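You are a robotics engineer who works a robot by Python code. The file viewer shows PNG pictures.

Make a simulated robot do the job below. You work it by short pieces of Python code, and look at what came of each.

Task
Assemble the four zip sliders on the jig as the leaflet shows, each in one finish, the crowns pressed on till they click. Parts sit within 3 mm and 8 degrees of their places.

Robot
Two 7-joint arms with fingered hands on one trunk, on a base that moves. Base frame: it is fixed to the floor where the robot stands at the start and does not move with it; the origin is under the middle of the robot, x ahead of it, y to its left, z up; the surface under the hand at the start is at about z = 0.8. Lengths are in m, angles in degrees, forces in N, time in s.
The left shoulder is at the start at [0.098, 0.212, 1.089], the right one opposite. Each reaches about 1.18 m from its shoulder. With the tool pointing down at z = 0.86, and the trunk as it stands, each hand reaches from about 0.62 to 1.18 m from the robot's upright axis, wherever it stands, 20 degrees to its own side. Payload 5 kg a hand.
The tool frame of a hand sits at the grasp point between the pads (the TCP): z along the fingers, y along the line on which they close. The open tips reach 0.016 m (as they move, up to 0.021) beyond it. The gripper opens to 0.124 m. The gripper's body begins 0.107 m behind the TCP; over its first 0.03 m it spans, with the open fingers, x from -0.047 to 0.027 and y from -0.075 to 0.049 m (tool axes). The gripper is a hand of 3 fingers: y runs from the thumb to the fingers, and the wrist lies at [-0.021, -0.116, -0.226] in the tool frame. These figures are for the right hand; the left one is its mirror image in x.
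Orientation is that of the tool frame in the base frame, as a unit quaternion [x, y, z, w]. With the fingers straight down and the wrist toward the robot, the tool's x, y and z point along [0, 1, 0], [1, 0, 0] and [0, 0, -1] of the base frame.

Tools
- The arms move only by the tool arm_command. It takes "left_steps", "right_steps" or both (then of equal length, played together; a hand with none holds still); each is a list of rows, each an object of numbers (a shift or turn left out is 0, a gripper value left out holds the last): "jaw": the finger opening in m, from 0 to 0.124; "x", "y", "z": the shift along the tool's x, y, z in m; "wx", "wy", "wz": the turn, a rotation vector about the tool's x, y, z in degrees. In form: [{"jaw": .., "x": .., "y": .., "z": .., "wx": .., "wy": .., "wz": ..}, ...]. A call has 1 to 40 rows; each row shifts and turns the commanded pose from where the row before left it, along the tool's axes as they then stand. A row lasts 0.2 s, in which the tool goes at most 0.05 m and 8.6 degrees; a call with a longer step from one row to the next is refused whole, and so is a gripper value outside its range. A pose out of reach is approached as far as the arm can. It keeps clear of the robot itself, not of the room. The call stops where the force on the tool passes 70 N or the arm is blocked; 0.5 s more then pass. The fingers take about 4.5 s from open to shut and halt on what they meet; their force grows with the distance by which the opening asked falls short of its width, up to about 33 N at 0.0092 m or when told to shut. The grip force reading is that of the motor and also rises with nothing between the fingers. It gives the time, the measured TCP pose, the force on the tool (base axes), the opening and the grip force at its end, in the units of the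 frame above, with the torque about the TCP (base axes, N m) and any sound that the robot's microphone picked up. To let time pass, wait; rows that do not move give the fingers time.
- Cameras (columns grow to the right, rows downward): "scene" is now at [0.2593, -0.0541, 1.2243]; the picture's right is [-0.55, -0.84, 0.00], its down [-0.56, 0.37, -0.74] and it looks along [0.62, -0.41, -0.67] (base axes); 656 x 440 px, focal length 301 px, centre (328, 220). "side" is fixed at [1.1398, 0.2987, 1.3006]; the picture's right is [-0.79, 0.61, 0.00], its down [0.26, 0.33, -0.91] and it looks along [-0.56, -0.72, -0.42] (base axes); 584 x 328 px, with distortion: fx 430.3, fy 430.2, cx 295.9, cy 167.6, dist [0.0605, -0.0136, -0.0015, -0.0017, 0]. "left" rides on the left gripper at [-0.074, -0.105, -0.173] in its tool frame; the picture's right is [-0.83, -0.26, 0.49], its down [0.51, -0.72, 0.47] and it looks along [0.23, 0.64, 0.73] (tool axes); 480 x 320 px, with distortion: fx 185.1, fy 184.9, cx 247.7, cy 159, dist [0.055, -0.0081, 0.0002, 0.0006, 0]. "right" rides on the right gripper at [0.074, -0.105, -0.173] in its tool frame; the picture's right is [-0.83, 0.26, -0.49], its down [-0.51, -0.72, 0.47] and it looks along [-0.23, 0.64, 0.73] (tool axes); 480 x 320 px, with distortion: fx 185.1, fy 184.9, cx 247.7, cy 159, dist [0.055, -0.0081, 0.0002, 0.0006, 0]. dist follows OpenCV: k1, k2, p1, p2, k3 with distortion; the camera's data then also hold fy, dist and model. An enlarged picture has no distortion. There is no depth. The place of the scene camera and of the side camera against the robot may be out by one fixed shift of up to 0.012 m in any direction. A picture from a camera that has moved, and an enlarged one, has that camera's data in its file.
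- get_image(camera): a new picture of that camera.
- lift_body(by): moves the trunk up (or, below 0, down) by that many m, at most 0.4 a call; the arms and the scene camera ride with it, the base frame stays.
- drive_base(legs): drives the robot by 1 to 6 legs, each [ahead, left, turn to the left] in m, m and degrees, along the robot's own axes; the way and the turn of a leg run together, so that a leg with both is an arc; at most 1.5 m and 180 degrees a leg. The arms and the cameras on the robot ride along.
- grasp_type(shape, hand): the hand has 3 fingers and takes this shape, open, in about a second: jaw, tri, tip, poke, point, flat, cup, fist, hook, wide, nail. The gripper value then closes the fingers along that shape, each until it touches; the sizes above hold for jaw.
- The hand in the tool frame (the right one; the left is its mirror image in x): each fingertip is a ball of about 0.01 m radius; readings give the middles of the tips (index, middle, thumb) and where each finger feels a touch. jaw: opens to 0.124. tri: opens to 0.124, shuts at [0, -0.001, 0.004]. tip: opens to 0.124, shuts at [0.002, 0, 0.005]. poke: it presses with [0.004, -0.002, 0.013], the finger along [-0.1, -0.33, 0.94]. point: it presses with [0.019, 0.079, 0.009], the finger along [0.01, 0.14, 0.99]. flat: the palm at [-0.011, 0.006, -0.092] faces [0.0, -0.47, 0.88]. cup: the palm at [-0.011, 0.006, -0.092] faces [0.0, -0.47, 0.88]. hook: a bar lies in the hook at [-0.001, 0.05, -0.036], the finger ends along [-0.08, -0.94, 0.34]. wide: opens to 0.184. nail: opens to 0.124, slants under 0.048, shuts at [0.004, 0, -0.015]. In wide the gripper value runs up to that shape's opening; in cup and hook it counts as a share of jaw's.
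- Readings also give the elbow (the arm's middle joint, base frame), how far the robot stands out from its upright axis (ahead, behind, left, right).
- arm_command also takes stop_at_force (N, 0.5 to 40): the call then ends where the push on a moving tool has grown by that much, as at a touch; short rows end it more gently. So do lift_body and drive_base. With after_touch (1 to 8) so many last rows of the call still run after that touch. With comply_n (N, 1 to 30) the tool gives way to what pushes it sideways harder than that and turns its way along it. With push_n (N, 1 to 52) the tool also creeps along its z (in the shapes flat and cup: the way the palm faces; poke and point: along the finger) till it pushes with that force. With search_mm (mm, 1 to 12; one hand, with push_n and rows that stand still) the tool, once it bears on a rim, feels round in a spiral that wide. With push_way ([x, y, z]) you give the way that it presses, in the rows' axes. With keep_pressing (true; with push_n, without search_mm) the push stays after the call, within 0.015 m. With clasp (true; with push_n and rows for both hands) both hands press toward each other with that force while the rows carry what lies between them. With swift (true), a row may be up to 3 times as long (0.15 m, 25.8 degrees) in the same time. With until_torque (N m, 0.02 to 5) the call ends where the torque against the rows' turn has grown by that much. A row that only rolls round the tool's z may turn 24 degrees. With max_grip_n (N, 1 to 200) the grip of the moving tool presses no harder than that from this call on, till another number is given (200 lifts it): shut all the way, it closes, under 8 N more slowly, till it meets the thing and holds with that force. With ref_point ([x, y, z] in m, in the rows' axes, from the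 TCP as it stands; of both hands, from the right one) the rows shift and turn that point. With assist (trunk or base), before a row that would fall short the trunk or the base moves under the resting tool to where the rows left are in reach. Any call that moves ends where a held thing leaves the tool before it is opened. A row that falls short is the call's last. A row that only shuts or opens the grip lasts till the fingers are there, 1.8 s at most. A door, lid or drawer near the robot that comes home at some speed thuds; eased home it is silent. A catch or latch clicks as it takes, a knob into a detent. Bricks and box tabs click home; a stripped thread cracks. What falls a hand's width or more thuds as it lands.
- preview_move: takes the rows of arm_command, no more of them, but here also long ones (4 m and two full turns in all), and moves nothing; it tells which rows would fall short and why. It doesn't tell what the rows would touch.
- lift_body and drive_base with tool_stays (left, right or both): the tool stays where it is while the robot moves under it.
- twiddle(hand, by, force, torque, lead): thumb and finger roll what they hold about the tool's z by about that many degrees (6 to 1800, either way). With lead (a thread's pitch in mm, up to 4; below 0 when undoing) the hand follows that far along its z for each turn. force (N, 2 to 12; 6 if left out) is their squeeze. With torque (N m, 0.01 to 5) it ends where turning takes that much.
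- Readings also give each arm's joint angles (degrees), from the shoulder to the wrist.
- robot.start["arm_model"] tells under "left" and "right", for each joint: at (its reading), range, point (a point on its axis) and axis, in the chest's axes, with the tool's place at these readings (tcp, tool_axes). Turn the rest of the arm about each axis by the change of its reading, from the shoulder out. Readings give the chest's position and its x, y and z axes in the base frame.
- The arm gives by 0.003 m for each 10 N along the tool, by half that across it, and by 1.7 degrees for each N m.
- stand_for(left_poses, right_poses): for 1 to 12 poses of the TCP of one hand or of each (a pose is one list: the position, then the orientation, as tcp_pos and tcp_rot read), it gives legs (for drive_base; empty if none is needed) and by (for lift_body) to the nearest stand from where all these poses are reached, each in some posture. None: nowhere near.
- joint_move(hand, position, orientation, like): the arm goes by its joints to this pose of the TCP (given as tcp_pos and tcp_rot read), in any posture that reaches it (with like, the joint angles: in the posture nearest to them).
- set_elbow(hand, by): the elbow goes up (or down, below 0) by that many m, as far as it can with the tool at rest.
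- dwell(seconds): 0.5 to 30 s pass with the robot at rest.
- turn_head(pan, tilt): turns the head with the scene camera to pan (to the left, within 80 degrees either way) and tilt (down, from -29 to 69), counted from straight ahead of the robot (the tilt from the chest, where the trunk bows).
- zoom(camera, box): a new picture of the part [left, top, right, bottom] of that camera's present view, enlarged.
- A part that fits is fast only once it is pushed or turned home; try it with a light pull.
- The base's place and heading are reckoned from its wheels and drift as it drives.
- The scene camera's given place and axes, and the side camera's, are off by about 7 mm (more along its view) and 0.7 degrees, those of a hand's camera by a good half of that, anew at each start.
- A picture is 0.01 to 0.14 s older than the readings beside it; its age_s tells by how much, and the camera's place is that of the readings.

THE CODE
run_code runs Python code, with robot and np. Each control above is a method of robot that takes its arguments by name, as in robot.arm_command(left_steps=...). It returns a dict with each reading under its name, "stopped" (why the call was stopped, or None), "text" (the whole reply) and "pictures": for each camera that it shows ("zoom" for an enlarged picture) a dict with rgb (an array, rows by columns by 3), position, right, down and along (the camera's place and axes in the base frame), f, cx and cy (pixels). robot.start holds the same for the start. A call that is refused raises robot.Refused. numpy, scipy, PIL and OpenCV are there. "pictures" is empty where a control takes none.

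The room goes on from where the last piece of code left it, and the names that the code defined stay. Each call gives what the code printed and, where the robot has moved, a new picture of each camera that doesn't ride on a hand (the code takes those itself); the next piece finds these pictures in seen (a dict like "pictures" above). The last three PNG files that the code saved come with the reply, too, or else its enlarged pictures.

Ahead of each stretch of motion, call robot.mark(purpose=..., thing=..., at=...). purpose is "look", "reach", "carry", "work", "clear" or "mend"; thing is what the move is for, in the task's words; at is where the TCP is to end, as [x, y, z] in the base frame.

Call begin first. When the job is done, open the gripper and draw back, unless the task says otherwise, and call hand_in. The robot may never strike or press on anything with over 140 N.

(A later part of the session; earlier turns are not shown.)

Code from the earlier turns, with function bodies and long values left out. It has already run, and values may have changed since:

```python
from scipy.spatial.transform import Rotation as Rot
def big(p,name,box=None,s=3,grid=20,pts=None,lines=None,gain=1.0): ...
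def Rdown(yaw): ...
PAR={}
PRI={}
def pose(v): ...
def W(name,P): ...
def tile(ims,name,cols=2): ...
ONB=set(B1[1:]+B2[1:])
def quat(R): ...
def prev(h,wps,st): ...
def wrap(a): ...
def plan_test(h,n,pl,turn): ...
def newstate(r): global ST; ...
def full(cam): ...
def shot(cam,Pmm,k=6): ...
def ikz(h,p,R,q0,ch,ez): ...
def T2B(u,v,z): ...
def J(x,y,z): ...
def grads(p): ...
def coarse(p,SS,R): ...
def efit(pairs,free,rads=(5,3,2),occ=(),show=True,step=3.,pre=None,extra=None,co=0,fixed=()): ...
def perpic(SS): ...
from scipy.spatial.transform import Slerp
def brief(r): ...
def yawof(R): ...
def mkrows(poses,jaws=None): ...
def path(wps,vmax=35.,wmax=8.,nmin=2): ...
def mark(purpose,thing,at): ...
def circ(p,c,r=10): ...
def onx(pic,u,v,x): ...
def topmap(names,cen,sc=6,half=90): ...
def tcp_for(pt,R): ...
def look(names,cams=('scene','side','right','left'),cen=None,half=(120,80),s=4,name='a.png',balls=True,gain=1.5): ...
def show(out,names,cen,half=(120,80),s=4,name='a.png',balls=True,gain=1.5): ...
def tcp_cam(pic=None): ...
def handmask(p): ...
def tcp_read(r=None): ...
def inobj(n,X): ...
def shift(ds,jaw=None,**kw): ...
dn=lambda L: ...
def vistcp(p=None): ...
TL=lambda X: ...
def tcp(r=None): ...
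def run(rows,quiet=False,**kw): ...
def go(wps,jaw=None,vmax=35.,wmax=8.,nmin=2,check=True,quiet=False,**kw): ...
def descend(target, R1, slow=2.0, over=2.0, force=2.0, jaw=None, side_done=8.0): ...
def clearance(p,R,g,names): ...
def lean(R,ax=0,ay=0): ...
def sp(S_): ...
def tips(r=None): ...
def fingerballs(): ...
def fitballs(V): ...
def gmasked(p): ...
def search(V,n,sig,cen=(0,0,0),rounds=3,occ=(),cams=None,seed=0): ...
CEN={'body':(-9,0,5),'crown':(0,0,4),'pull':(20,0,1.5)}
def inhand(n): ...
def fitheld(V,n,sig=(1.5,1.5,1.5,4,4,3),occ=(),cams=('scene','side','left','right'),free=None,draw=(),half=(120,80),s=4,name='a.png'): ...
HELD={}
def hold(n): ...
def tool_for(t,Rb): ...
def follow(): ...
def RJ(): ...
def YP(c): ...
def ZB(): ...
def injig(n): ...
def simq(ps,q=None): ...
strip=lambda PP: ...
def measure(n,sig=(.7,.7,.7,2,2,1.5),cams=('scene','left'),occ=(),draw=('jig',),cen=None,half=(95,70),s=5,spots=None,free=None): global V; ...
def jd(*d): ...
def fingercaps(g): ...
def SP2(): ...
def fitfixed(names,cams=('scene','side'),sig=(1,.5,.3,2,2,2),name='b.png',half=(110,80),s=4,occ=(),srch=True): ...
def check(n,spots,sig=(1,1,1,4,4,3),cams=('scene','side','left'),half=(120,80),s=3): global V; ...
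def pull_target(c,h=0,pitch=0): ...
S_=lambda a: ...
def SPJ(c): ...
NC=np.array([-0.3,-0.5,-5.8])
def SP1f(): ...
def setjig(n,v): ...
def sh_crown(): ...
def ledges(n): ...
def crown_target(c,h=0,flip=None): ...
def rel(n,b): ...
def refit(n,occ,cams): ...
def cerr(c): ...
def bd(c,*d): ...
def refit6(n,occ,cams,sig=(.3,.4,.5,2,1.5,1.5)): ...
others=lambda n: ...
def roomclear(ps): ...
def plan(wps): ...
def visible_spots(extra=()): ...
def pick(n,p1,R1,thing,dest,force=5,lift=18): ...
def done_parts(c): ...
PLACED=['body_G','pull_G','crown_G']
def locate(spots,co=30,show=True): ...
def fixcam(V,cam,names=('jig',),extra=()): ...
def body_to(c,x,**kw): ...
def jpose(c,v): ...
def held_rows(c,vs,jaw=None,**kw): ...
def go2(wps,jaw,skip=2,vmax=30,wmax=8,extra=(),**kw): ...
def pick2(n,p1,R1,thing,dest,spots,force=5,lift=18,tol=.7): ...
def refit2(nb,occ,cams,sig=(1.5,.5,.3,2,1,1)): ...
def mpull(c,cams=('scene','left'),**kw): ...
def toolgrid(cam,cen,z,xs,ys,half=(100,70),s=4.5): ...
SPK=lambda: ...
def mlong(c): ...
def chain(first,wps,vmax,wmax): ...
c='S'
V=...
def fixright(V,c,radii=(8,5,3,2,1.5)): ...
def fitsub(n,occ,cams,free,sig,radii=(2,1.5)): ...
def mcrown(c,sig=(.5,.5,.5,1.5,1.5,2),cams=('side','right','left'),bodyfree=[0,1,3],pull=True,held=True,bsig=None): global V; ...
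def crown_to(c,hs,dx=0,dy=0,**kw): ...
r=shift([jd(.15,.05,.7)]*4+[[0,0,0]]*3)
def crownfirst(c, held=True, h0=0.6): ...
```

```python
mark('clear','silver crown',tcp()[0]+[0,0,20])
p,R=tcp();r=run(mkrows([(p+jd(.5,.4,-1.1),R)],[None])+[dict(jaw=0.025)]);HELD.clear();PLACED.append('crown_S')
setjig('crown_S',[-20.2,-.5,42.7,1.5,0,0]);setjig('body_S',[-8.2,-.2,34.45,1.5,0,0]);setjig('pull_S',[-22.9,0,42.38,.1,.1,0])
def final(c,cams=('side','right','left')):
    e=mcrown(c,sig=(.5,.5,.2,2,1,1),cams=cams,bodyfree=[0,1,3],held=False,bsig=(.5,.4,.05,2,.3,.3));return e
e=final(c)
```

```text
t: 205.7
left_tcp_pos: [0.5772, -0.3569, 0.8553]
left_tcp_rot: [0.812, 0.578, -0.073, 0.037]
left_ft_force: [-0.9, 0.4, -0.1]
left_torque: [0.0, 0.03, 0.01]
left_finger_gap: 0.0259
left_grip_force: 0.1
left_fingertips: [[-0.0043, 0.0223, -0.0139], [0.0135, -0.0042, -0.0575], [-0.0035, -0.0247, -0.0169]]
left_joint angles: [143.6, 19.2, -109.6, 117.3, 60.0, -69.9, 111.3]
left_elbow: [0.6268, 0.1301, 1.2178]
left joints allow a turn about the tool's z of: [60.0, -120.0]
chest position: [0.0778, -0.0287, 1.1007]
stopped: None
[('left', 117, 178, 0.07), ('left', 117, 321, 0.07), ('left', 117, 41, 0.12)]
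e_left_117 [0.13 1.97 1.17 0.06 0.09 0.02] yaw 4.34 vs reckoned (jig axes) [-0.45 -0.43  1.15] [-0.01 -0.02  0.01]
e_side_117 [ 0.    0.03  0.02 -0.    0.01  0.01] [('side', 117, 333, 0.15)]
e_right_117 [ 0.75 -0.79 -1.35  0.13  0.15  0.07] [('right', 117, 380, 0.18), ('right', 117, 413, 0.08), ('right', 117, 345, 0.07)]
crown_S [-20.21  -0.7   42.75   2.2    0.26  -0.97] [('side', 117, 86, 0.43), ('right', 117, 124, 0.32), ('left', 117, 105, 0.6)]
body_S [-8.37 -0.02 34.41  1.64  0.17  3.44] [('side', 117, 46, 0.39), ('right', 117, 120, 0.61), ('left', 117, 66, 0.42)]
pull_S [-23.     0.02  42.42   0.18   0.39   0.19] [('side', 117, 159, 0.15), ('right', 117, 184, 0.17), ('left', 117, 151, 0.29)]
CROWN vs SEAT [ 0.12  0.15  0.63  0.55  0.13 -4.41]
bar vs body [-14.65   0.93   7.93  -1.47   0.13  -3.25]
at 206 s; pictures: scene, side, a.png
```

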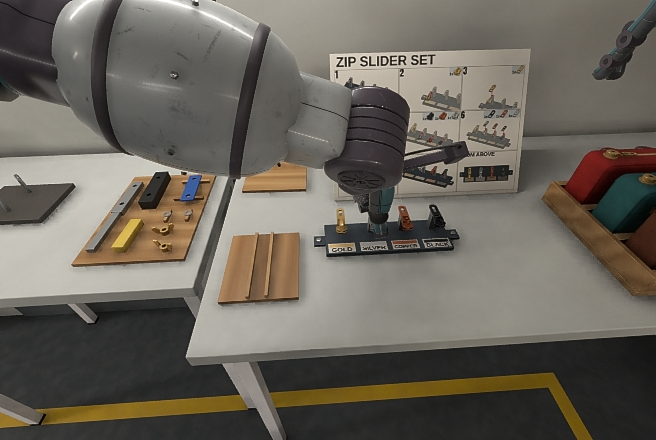

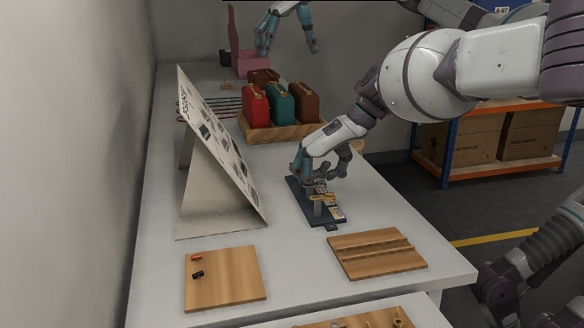

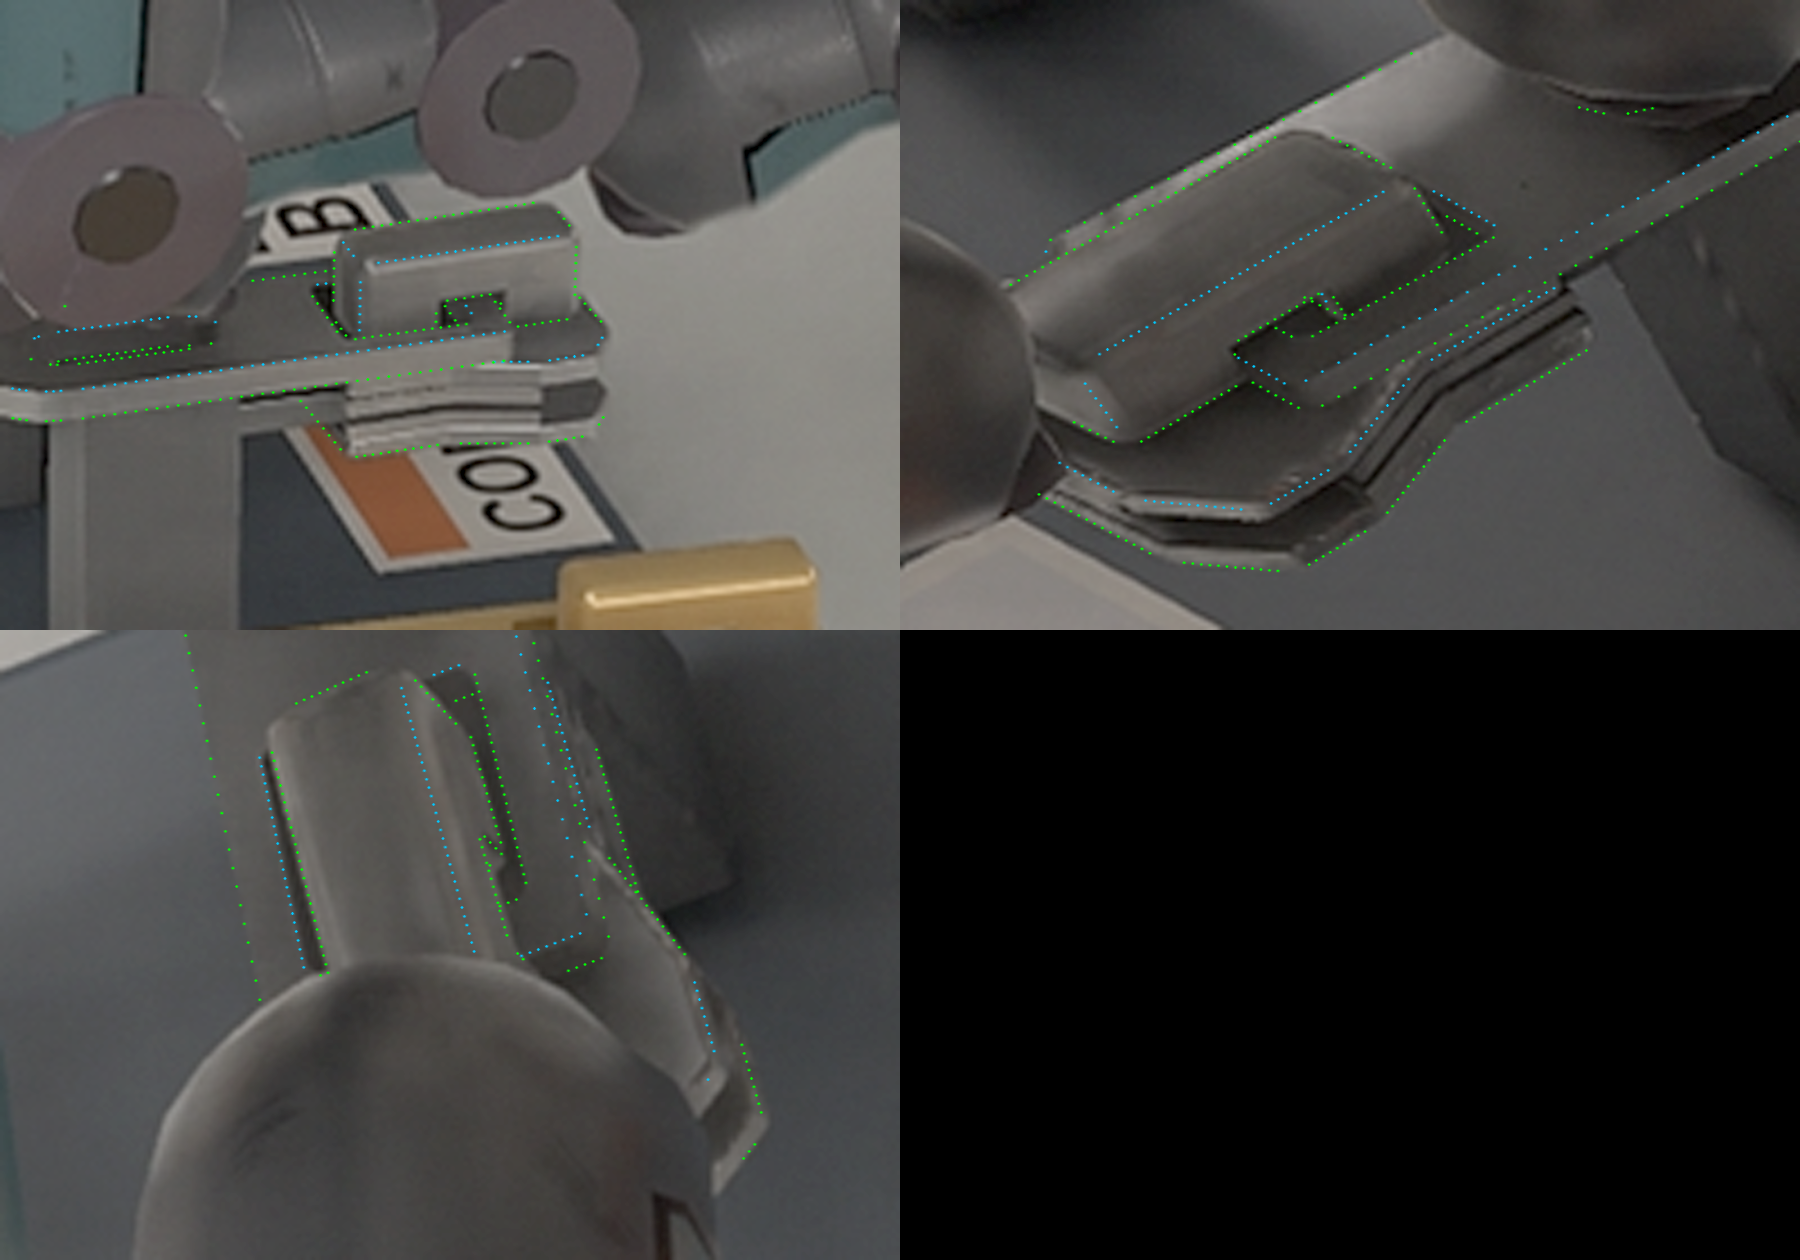

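```python
setjig('body_S',[-8.3,-.2,34.45,2.1,.2,0])
n='crown_C';R1=lean(Rdown(PAR[n][3]+4),-1,-10);p1=W(n,[0,0,5.0])-R1@(NC+[0.3,-1,0])
p,R=tcp();sl=Slerp([0,1],Rot.from_matrix([R,R1]))
wps=[(p+jd(0,0,18),S_(.0)),(p+jd(18,32,38),S_(.15)),(J(90,160,70),S_(.55)),(p1+jd(-70,14,52),S_(.9)),(p1+jd(-12,3,30),S_(1)),(p1+[0,0,13],R1)]
ps=path(wps,30,8,2);print(roomclear(ps+[(p1,R1)]),np.round(simq(ps)[-1][0]))
for q in ps: print(np.round(inobj('jig',q[0]),1),round(yawof(q[1]),1),clearance(q[0],q[1],26,PLACED+['crown_K']),roomclear([q]))
t=robot.preview_move(left_steps=mkrows(ps+[(p1-jd(0,0,2),R1)],[None]*(len(ps)+1)))['text'];print(t)
if 'every row' in t and min(roomclear(ps))>15:
    mark('reach','copper crown',p1);r=run(mkrows(ps,[None]*len(ps)))
    locate(visible_spots());V=look([n],cams=('side','left'),cen=W(n,[0,0,8]),s=3.5);print(np.round((p1-tcp()[0])@Rdown(PAR[n][3]),2))
    tile([big(full('left'),None,s=2,grid=0),big(full('right'),None,s=2,grid=0)],'b.png')
```

```text
[84, 25, 43, 52] [ 136.   22. -112.   79.   67.  -51.   80.]
[-17.9  29.4  57.1] 4.3 {} [301, 302, 113, 139]
[-10.7  43.2  76.1] 4.7 {} [304, 305, 116, 143]
[ 4.9 68.2 81.5] 5.2 {} [294, 294, 105, 132]
[20.7 91.4 80.3] 5.6 {} [282, 280, 91, 120]
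[ 38.2 115.4  78. ] 6.0 {} [270, 263, 79, 111]
[ 57.7 137.3  74.9] 6.4 {} [257, 245, 72, 105]
[ 79.5 154.5  71.5] 6.8 {} [243, 224, 70, 100]
[104.  165.6  68. ] 7.2 {} [225, 201, 69, 95]
[130.9 174.4  63.6] 7.6 {} [205, 176, 73, 91]
[158.7 181.3  58.3] 8.0 {} [185, 150, 83, 92]
[185.7 186.3  52.1] 8.5 {} [165, 124, 97, 97]
[211.8 187.8  45. ] 8.8 {} [145, 99, 98, 104]
[239.4 181.4  35.9] 9.0 {} [119, 69, 71, 80]
[260.8 175.7  21.2] 9.1 {} [97, 43, 49, 59]
[267.4 174.   10. ] 9.1 {} [88, 31, 43, 52]
every row is in reach
left fingertips at the last pose, as now bent (base frame): [[0.918, -0.345, 0.821], [0.897, -0.314, 0.86], [0.873, -0.331, 0.823]]
t: 209.1
left_tcp_pos: [0.8963, -0.3378, 0.8216]
left_tcp_rot: [0.788, 0.609, -0.065, 0.057]
left_ft_force: [-0.6, 0.0, 0.1]
left_torque: [-0.01, -0.02, -0.02]
left_finger_gap: 0.0267
left_grip_force: 0.1
left_fingertips: [[-0.0041, 0.0229, -0.0149], [0.0135, -0.0042, -0.0575], [-0.0035, -0.0247, -0.0169]]
left_joint angles: [136.0, 21.8, -112.1, 78.7, 67.5, -50.7, 79.2]
left_elbow: [0.6402, 0.1457, 1.1545]
left joints allow a turn about the tool's z of: [110.0, -100.0]
chest position: [0.0781, -0.028, 1.0976]
stopped: None
[('left', 118, 29, 0.03), ('left', 118, 23, 0.36), ('left', 118, 59, 0.22)]
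e_left_118 [-0.41 -1.12  0.5  -0.04 -0.   -0.01] yaw 8.87 vs reckoned (jig axes) [ 1.47 -1.2   1.49] [-0.01  0.27 -0.27]
[ 1.32 -1.36 14.49]
at 209 s; pictures: scene, side, a.png, b.png
```

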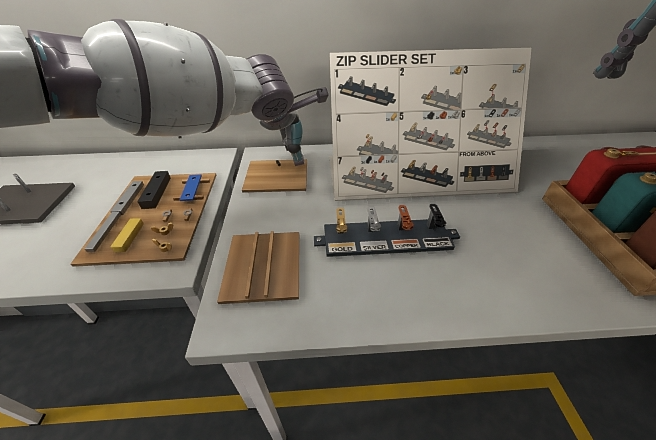

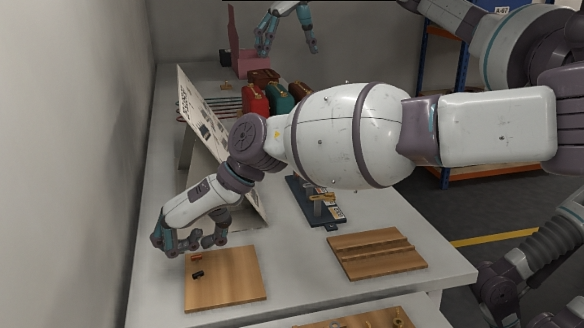

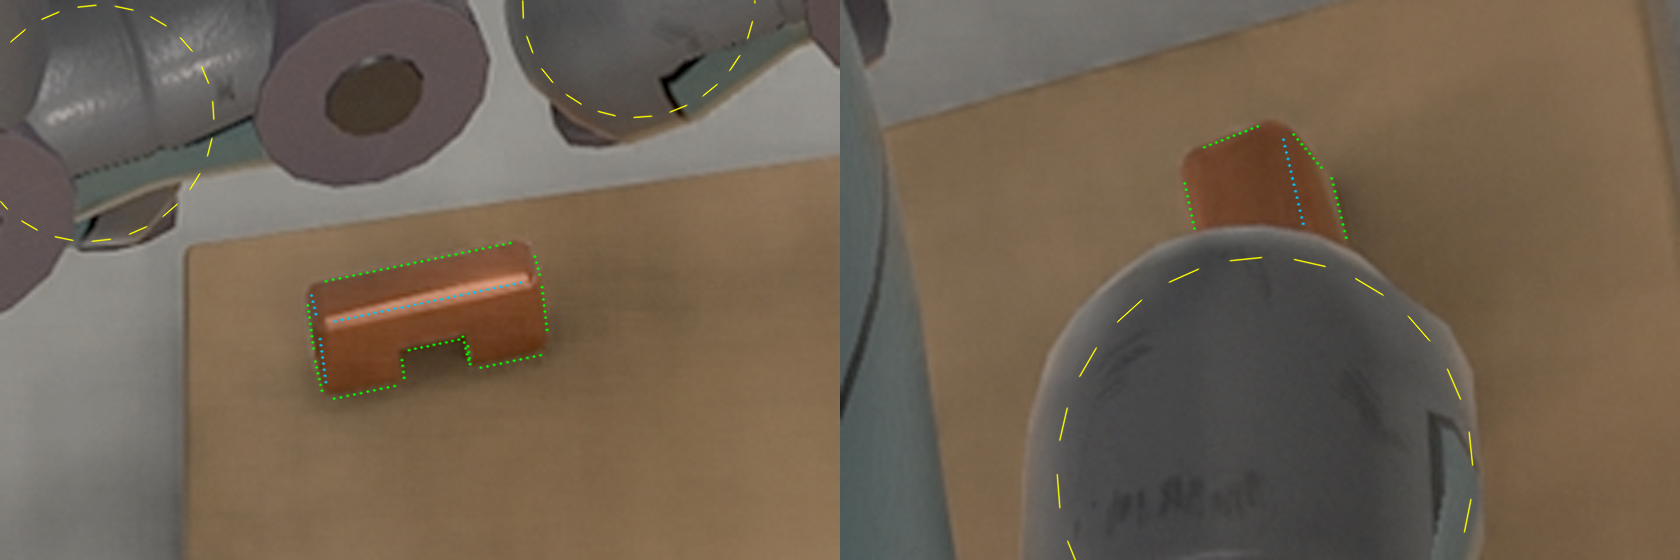

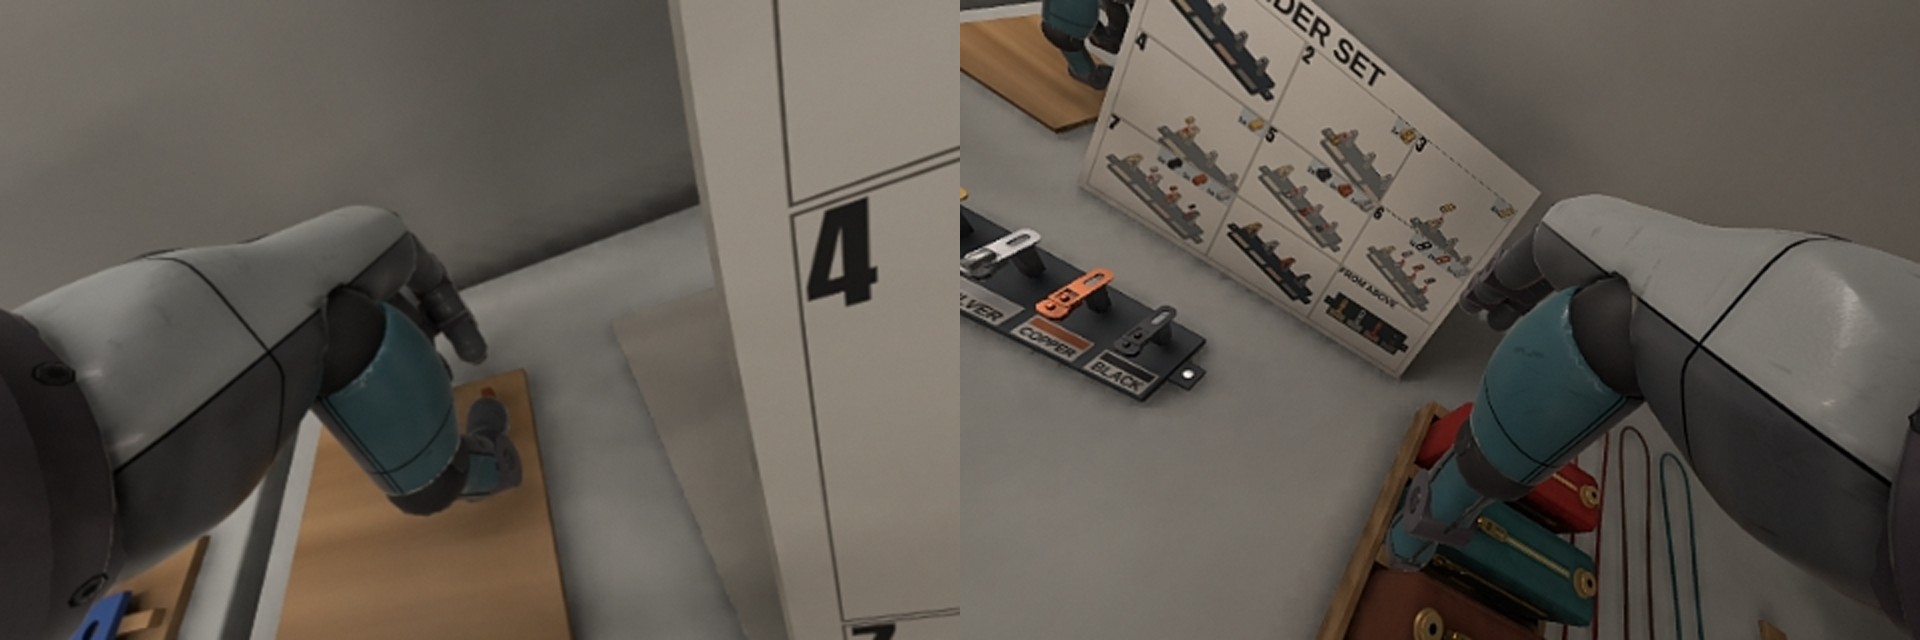

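```python
SPC=lambda:visible_spots()+[(W('b1',[50,-62,0]),4,['b1']+[m for m in ('crown_C','crown_K') if m in ONB]),(W('b1',[-40,-70,0]),3,['b1'])]
locate(SPC());print(np.round((p1-tcp()[0])@Rdown(PAR[n][3]),2))
ok=pick2(n,p1,R1,'copper crown',J(-18,-30,42),SPC,force=4,lift=14,tol=.9);print(ok)
if ok: check(n,SPC(),(1.2,1,1,3,3,3),cams=('side','left'),half=(120,90),s=3.5)
```

```text
[('left', 118, 29, 0.03), ('left', 118, 23, 0.27), ('left', 118, 53, 0.17), ('left', 118, 50, 0.2), ('left', 118, 28, 0.15)]
e_left_118 [-0.46 -1.12  0.5  -0.04 -0.01 -0.02] yaw 8.85 vs reckoned (jig axes) [-0.01 -0.03  0.02] [ 0.   -0.01 -0.01]
[ 1.36 -1.35 14.51]
rows 5 read err mm [ 1.5   0.9  -0.44] deg [-0.12 -0.31  0.3 ]
[('left', 119, 28, 0.03), ('left', 119, 22, 0.45), ('left', 119, 74, 0.4), ('left', 119, 69, 0.32), ('left', 119, 27, 0.27)]
e_left_119 [-1.41 -0.8   0.5   0.01  0.04  0.  ] yaw 9.44 vs reckoned (jig axes) [-0.11  0.11 -0.03] [ 0.01 -0.29  0.31]
left to go (tool axes) [-0.13  0.09 -0.01]
{'left_touch': [[0.0014, 0.0084, -0.0071], None, [0.0005, -0.0124, -0.0075]], 'left_finger_gap': 0.0129, 'left_grip_force': 4.0, 'left_mean force': [0.09, -0.21, 0.52]}
t: 213.2
left_tcp_pos: [0.8964, -0.3362, 0.8207]
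left_tcp_rot: [0.786, 0.612, -0.062, 0.062]
left_ft_force: [0.1, 0.0, -0.4]
left_torque: [-0.03, 0.0, 0.06]
left_finger_gap: 0.0126
left_grip_force: 4.4
left_fingertips: [[-0.005, 0.0156, -0.0143], [0.0136, -0.0038, -0.0655], [-0.0031, -0.02, -0.0163]]
left_touch: [[0.0017, 0.0082, -0.0067], -, [0.0018, -0.0119, -0.0069]]
left_joint angles: [135.9, 22.1, -112.3, 79.4, 66.1, -50.7, 80.7]
left_elbow: [0.6416, 0.1517, 1.1526]
left joints allow a turn about the tool's z of: [120.0, -100.0]
chest position: [0.0779, -0.0279, 1.1004]
stopped: None
True
[('left', 121, 29, 0.03), ('left', 121, 23, 0.25), ('left', 121, 37, 0.19), ('left', 121, 33, 0.22), ('left', 121, 29, 0.19)]
e_left_121 [-0.02 -1.54 -0.51 -0.17  0.01 -0.03] yaw 9.38 vs reckoned (jig axes) [ 0.33  0.24 -0.32] [-0.01 -0.   -0.06]
n 183 median|r| 0.22
  crown_C [ 893.49 -336.05  822.57  -18.02   -0.      6.33] +- [0.06 0.1  0.06 0.65 0.63 0.7 ]
[('side', 121, 120, 0.27), ('left', 121, 63, 0.37)]
score 538 in tool [ 1.48 -1.83 -0.86] balls [[16.6, -1.9, 14.8], [-17.6, -0.6, 15.2]]
inhand rot [  93.5   -1.9 -163.7]
at 213 s; pictures: scene, side, a.png
```

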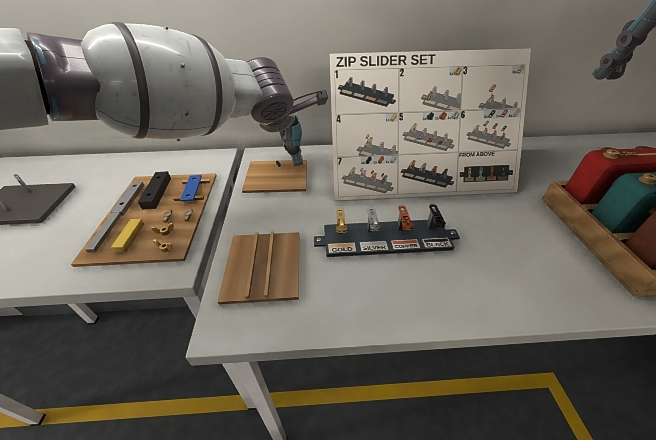

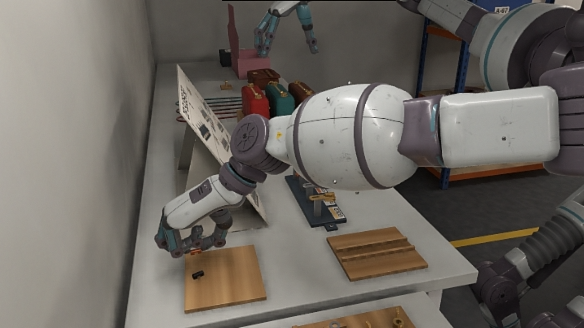

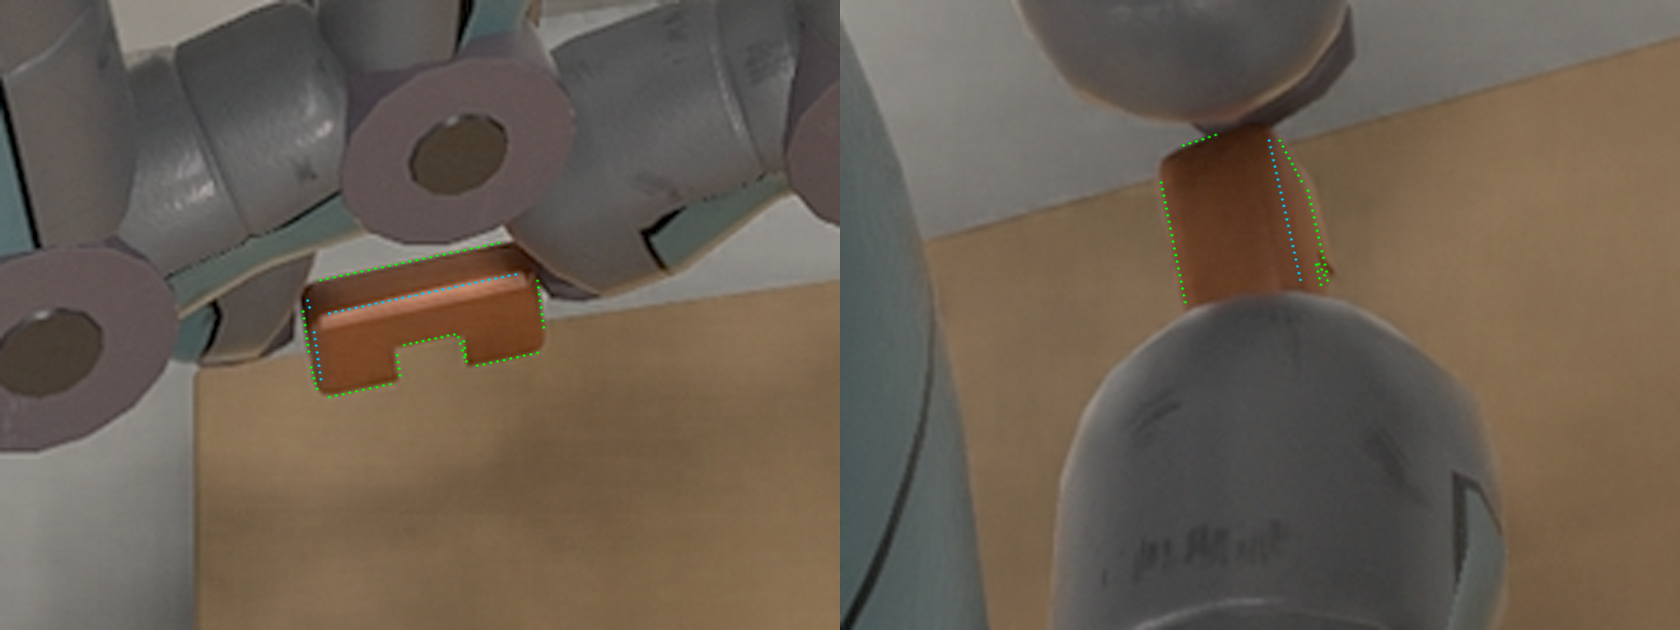

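```python
def level_refit(n):
    cen=W(n,[0,0,4.2]);PAR[n][5]=0.;PAR[n][:3]+=cen-W(n,[0,0,4.2]);PRI[n]=(PAR[n].copy(),np.array([.5,.5,.5,2,2,1.]));SS=efit([(V[k],[n]) for k in V],{n:[0,1,2,3,4]},(3,2,1.5),step=2,show=False);del PRI[n];perpic(SS);print(PAR[n]);hold(n)
level_refit(n)
c='C';p,R=tcp();setjig('body_C',[-9.0,-.15,34.45,0,0,.3])
pe,Re=tool_for(*crown_target(c,12));pf,Rf=tool_for(*crown_target(c,0));sl=Slerp([0,1],Rot.from_matrix([R,Re]))
wps=[(p+jd(-22,5,24),S_(.02)),(J(160,182,58),S_(.2)),(J(62,135,80),S_(.5)),(J(8,50,86),S_(.75)),(pe+jd(5,18,26),S_(.95)),(pe,Re)]
ps=path(wps,28,7,2)
for q in ps: print(np.round(inobj('jig',q[0]),1),round(yawof(q[1]),1),clearance(q[0],q[1],12,PLACED),roomclear([q]))
if plan(wps):
    mark('carry','copper crown',pf)
    r=go(wps,vmax=28,wmax=7)
    e=mcrown(c,sig=(.6,.6,.6,2,2,2),bodyfree=None,bsig=(.4,.3,.1,1,.5,.5))
```

```text
[('side', 121, 102, 0.45), ('left', 121, 60, 0.36)]
[ 893.3024 -336.6874  822.4848  -18.0032   -0.184     0.    ]
[260.2 176.4  21. ] 9.3 {} [98, 44, 50, 60]
[240.5 180.1  37.2] 9.2 {} [118, 69, 70, 80]
[214.9 184.6  45.8] 8.9 {} [142, 96, 95, 101]
[186.6 186.9  52.1] 8.6 {} [166, 124, 98, 98]
[160.6 182.3  57.8] 8.3 {} [186, 149, 85, 93]
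[136.7 171.6  64.2] 7.9 {} [202, 173, 71, 88]
[111.8 160.   70.5] 7.5 {} [220, 197, 62, 89]
[ 87.2 148.   76. ] 7.1 {} [239, 222, 63, 95]
[ 64.1 136.1  79.7] 6.7 {} [257, 244, 71, 104]
[ 44.7 120.4  82.2] 6.3 {} [271, 263, 79, 113]
[29.7 97.  84.2] 5.9 {} [281, 277, 88, 119]
[17.2 70.5 85.6] 5.5 {} [291, 289, 99, 127]
[ 5.8 45.1 86. ] 5.2 {} [300, 300, 109, 137]
[-4.5 17.8 84.5] 4.7 {} [308, 308, 117, 145]
[-12.5  -7.7  81. ] 4.3 {} [313, 314, 123, 150]
[-17.6 -25.2  66.3] 4.0 {} [310, 312, 120, 147]
[-19.1 -31.1  53.7] 3.9 {} [305, 307, 115, 143]
room [100, 46, 52, 62] q [ 144.   12. -108.  114.   59.  -72.  114.] min elbow z 1.16 True
t: 217.0
left_tcp_pos: [0.5519, -0.4111, 0.8641]
left_tcp_rot: [0.813, 0.576, -0.067, 0.059]
left_ft_force: [1.3, -0.7, 0.6]
left_torque: [0.03, 0.0, 0.04]
left_finger_gap: 0.0125
left_grip_force: 3.9
left_fingertips: [[-0.005, 0.0156, -0.0143], [0.0136, -0.0038, -0.0655], [-0.0031, -0.02, -0.0163]]
left_touch: [[0.001, 0.0079, -0.007], -, [0.0022, -0.0118, -0.0068]]
left_joint angles: [143.5, 12.5, -107.9, 114.0, 59.1, -71.9, 114.6]
left_elbow: [0.6189, 0.0742, 1.2213]
left joints allow a turn about the tool's z of: [60.0, -80.0]
chest position: [0.0781, -0.0279, 1.1005]
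stopped: None
rows 17 read err mm [1.52 0.34 0.38] deg [-0.3   0.17  0.14]
[('left', 122, 183, 0.06), ('left', 122, 232, 0.05), ('left', 122, 143, 0.06)]
e_left_122 [-0.53  0.83 -0.31  0.07  0.12  0.08] yaw 4.09 vs reckoned (jig axes) [-0.08  1.67 -0.16] [-0.32  0.17  0.22]
e_side_122 [-0.02 -0.01  0.02 -0.01  0.01  0.  ] [('side', 122, 272, 0.16)]
e_right_122 [ 0.22 -0.61 -1.28  0.08  0.09  0.08] [('right', 122, 436, 0.19), ('right', 122, 311, 0.11)]
crown_C [-21.29   1.61  54.45  -1.22  -0.     1.83] [('side', 122, 91, 0.45), ('right', 122, 95, 0.54), ('left', 122, 63, 0.32)]
body_C [-9.33 -0.12 34.46 -1.01  0.13  1.48] [('side', 122, 102, 0.19), ('right', 122, 157, 0.4), ('left', 122, 110, 0.32)]
pull_C [-21.51   0.86  42.34  -1.13   0.14   0.26] [('side', 122, 204, 0.12), ('right', 122, 285, 0.25), ('left', 122, 123, 0.19)]
inhand [ 0.97 -2.05 -1.18] [  95.    -1.8 -168.2]
CROWN vs SEAT [-0.03  2.04 12.23 -0.2  -0.13  0.34]
bar vs body [-12.21   0.97   7.83  -0.11   0.01  -1.23]
at 217 s; pictures: scene, side, a.png
```

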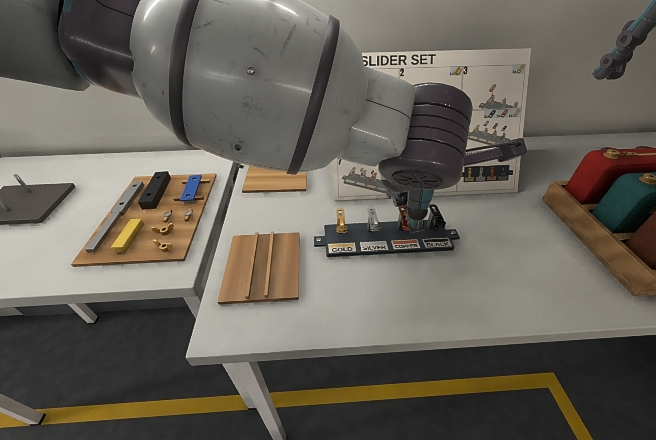

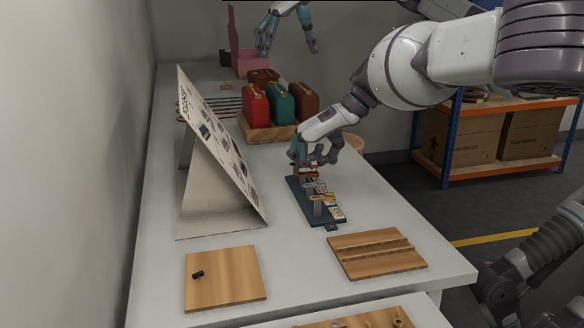

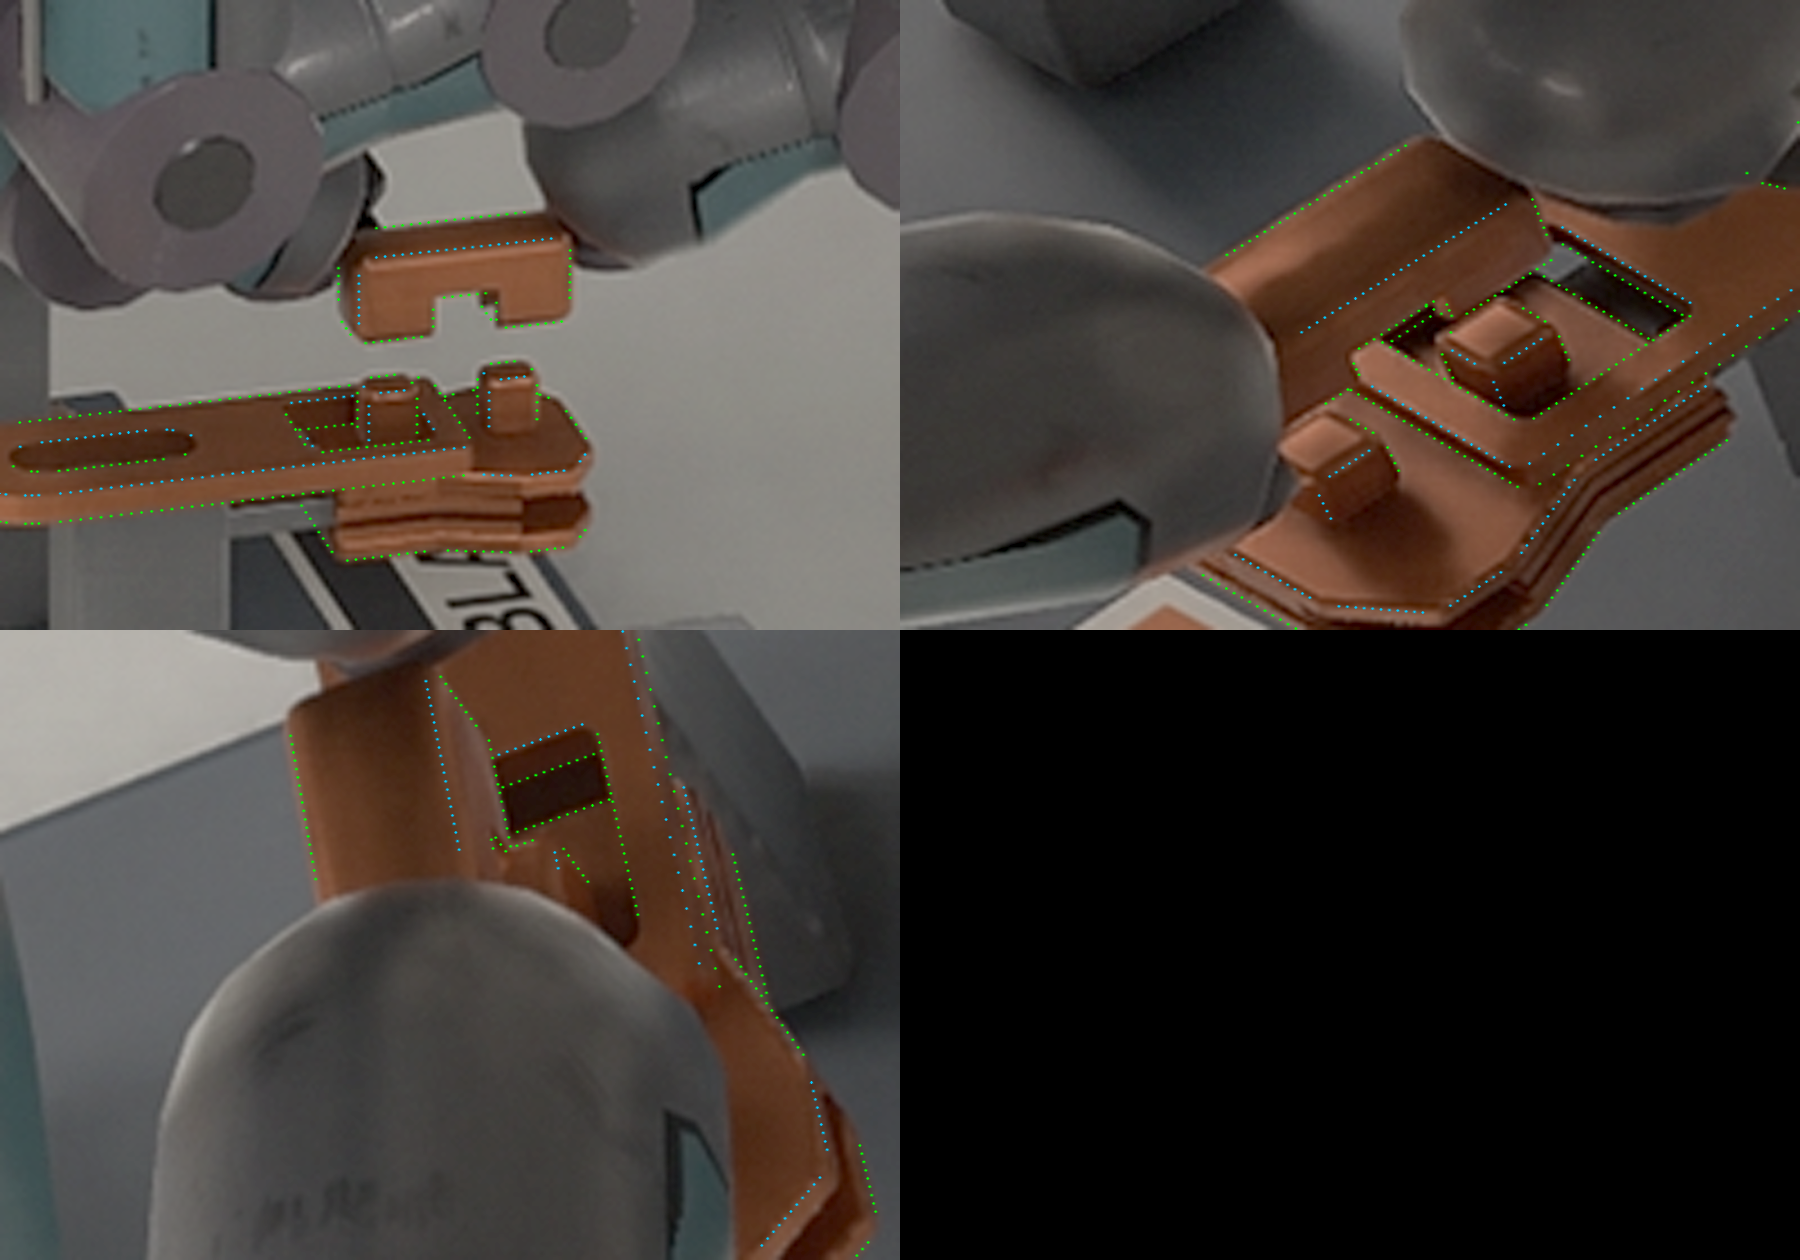

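```python
def flat(b):
    cen=W(b,[-12,0,7]);v=injig(b);v[4]=.1;v[5]=.3;setjig(b,v);PAR[b][:2]+=(cen-W(b,[-12,0,7]))[:2]
flat('body_C');e=cerr(c)
r=shift([bd(c,-e[0]*.6,-e[1]*.7,-2.6),bd(c,-e[0]*.4,-e[1]*.3,-(e[2]-7.3-2.6))],stop_at_force=3,quiet=True);e=mcrown(c)
```

```text
CROWN vs SEAT [-0.02  1.77 12.28 -0.21 -0.1   1.53]
[('left', 123, 182, 0.07), ('left', 123, 227, 0.05), ('left', 123, 148, 0.07)]
e_left_123 [-0.33  0.98  0.41  0.1   0.09  0.01] yaw 4.08 vs reckoned (jig axes) [-0.28  0.37  0.54] [-0.03 -0.14 -0.02]
e_side_123 [-0.01 -0.    0.03 -0.01  0.01  0.  ] [('side', 123, 277, 0.16)]
e_right_123 [-0.01 -0.75 -1.24  0.11  0.07  0.06] [('right', 123, 365, 0.12), ('right', 123, 281, 0.05)]
crown_C [-21.55   0.05  50.03   0.01  -0.37  -0.47] [('side', 123, 91, 0.45), ('right', 123, 90, 0.44), ('left', 123, 63, 0.42)]
body_C [-9.37 -0.19 34.46 -1.11  0.1   0.3 ] [('side', 123, 93, 0.3), ('right', 123, 122, 0.32), ('left', 123, 99, 0.33)]
pull_C [-21.54   0.8   42.35  -1.04   0.14  -0.01] [('side', 123, 202, 0.12), ('right', 123, 212, 0.23), ('left', 123, 109, 0.21)]
inhand [ 0.78 -2.03 -1.17] [  93.8   -1.4 -170.5]
CROWN vs SEAT [-0.21  0.08  7.86  1.13 -0.47 -0.78]
bar vs body [-12.2    0.79   7.86   0.07   0.05  -0.31]
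at 218 s; pictures: scene, side, a.png
```

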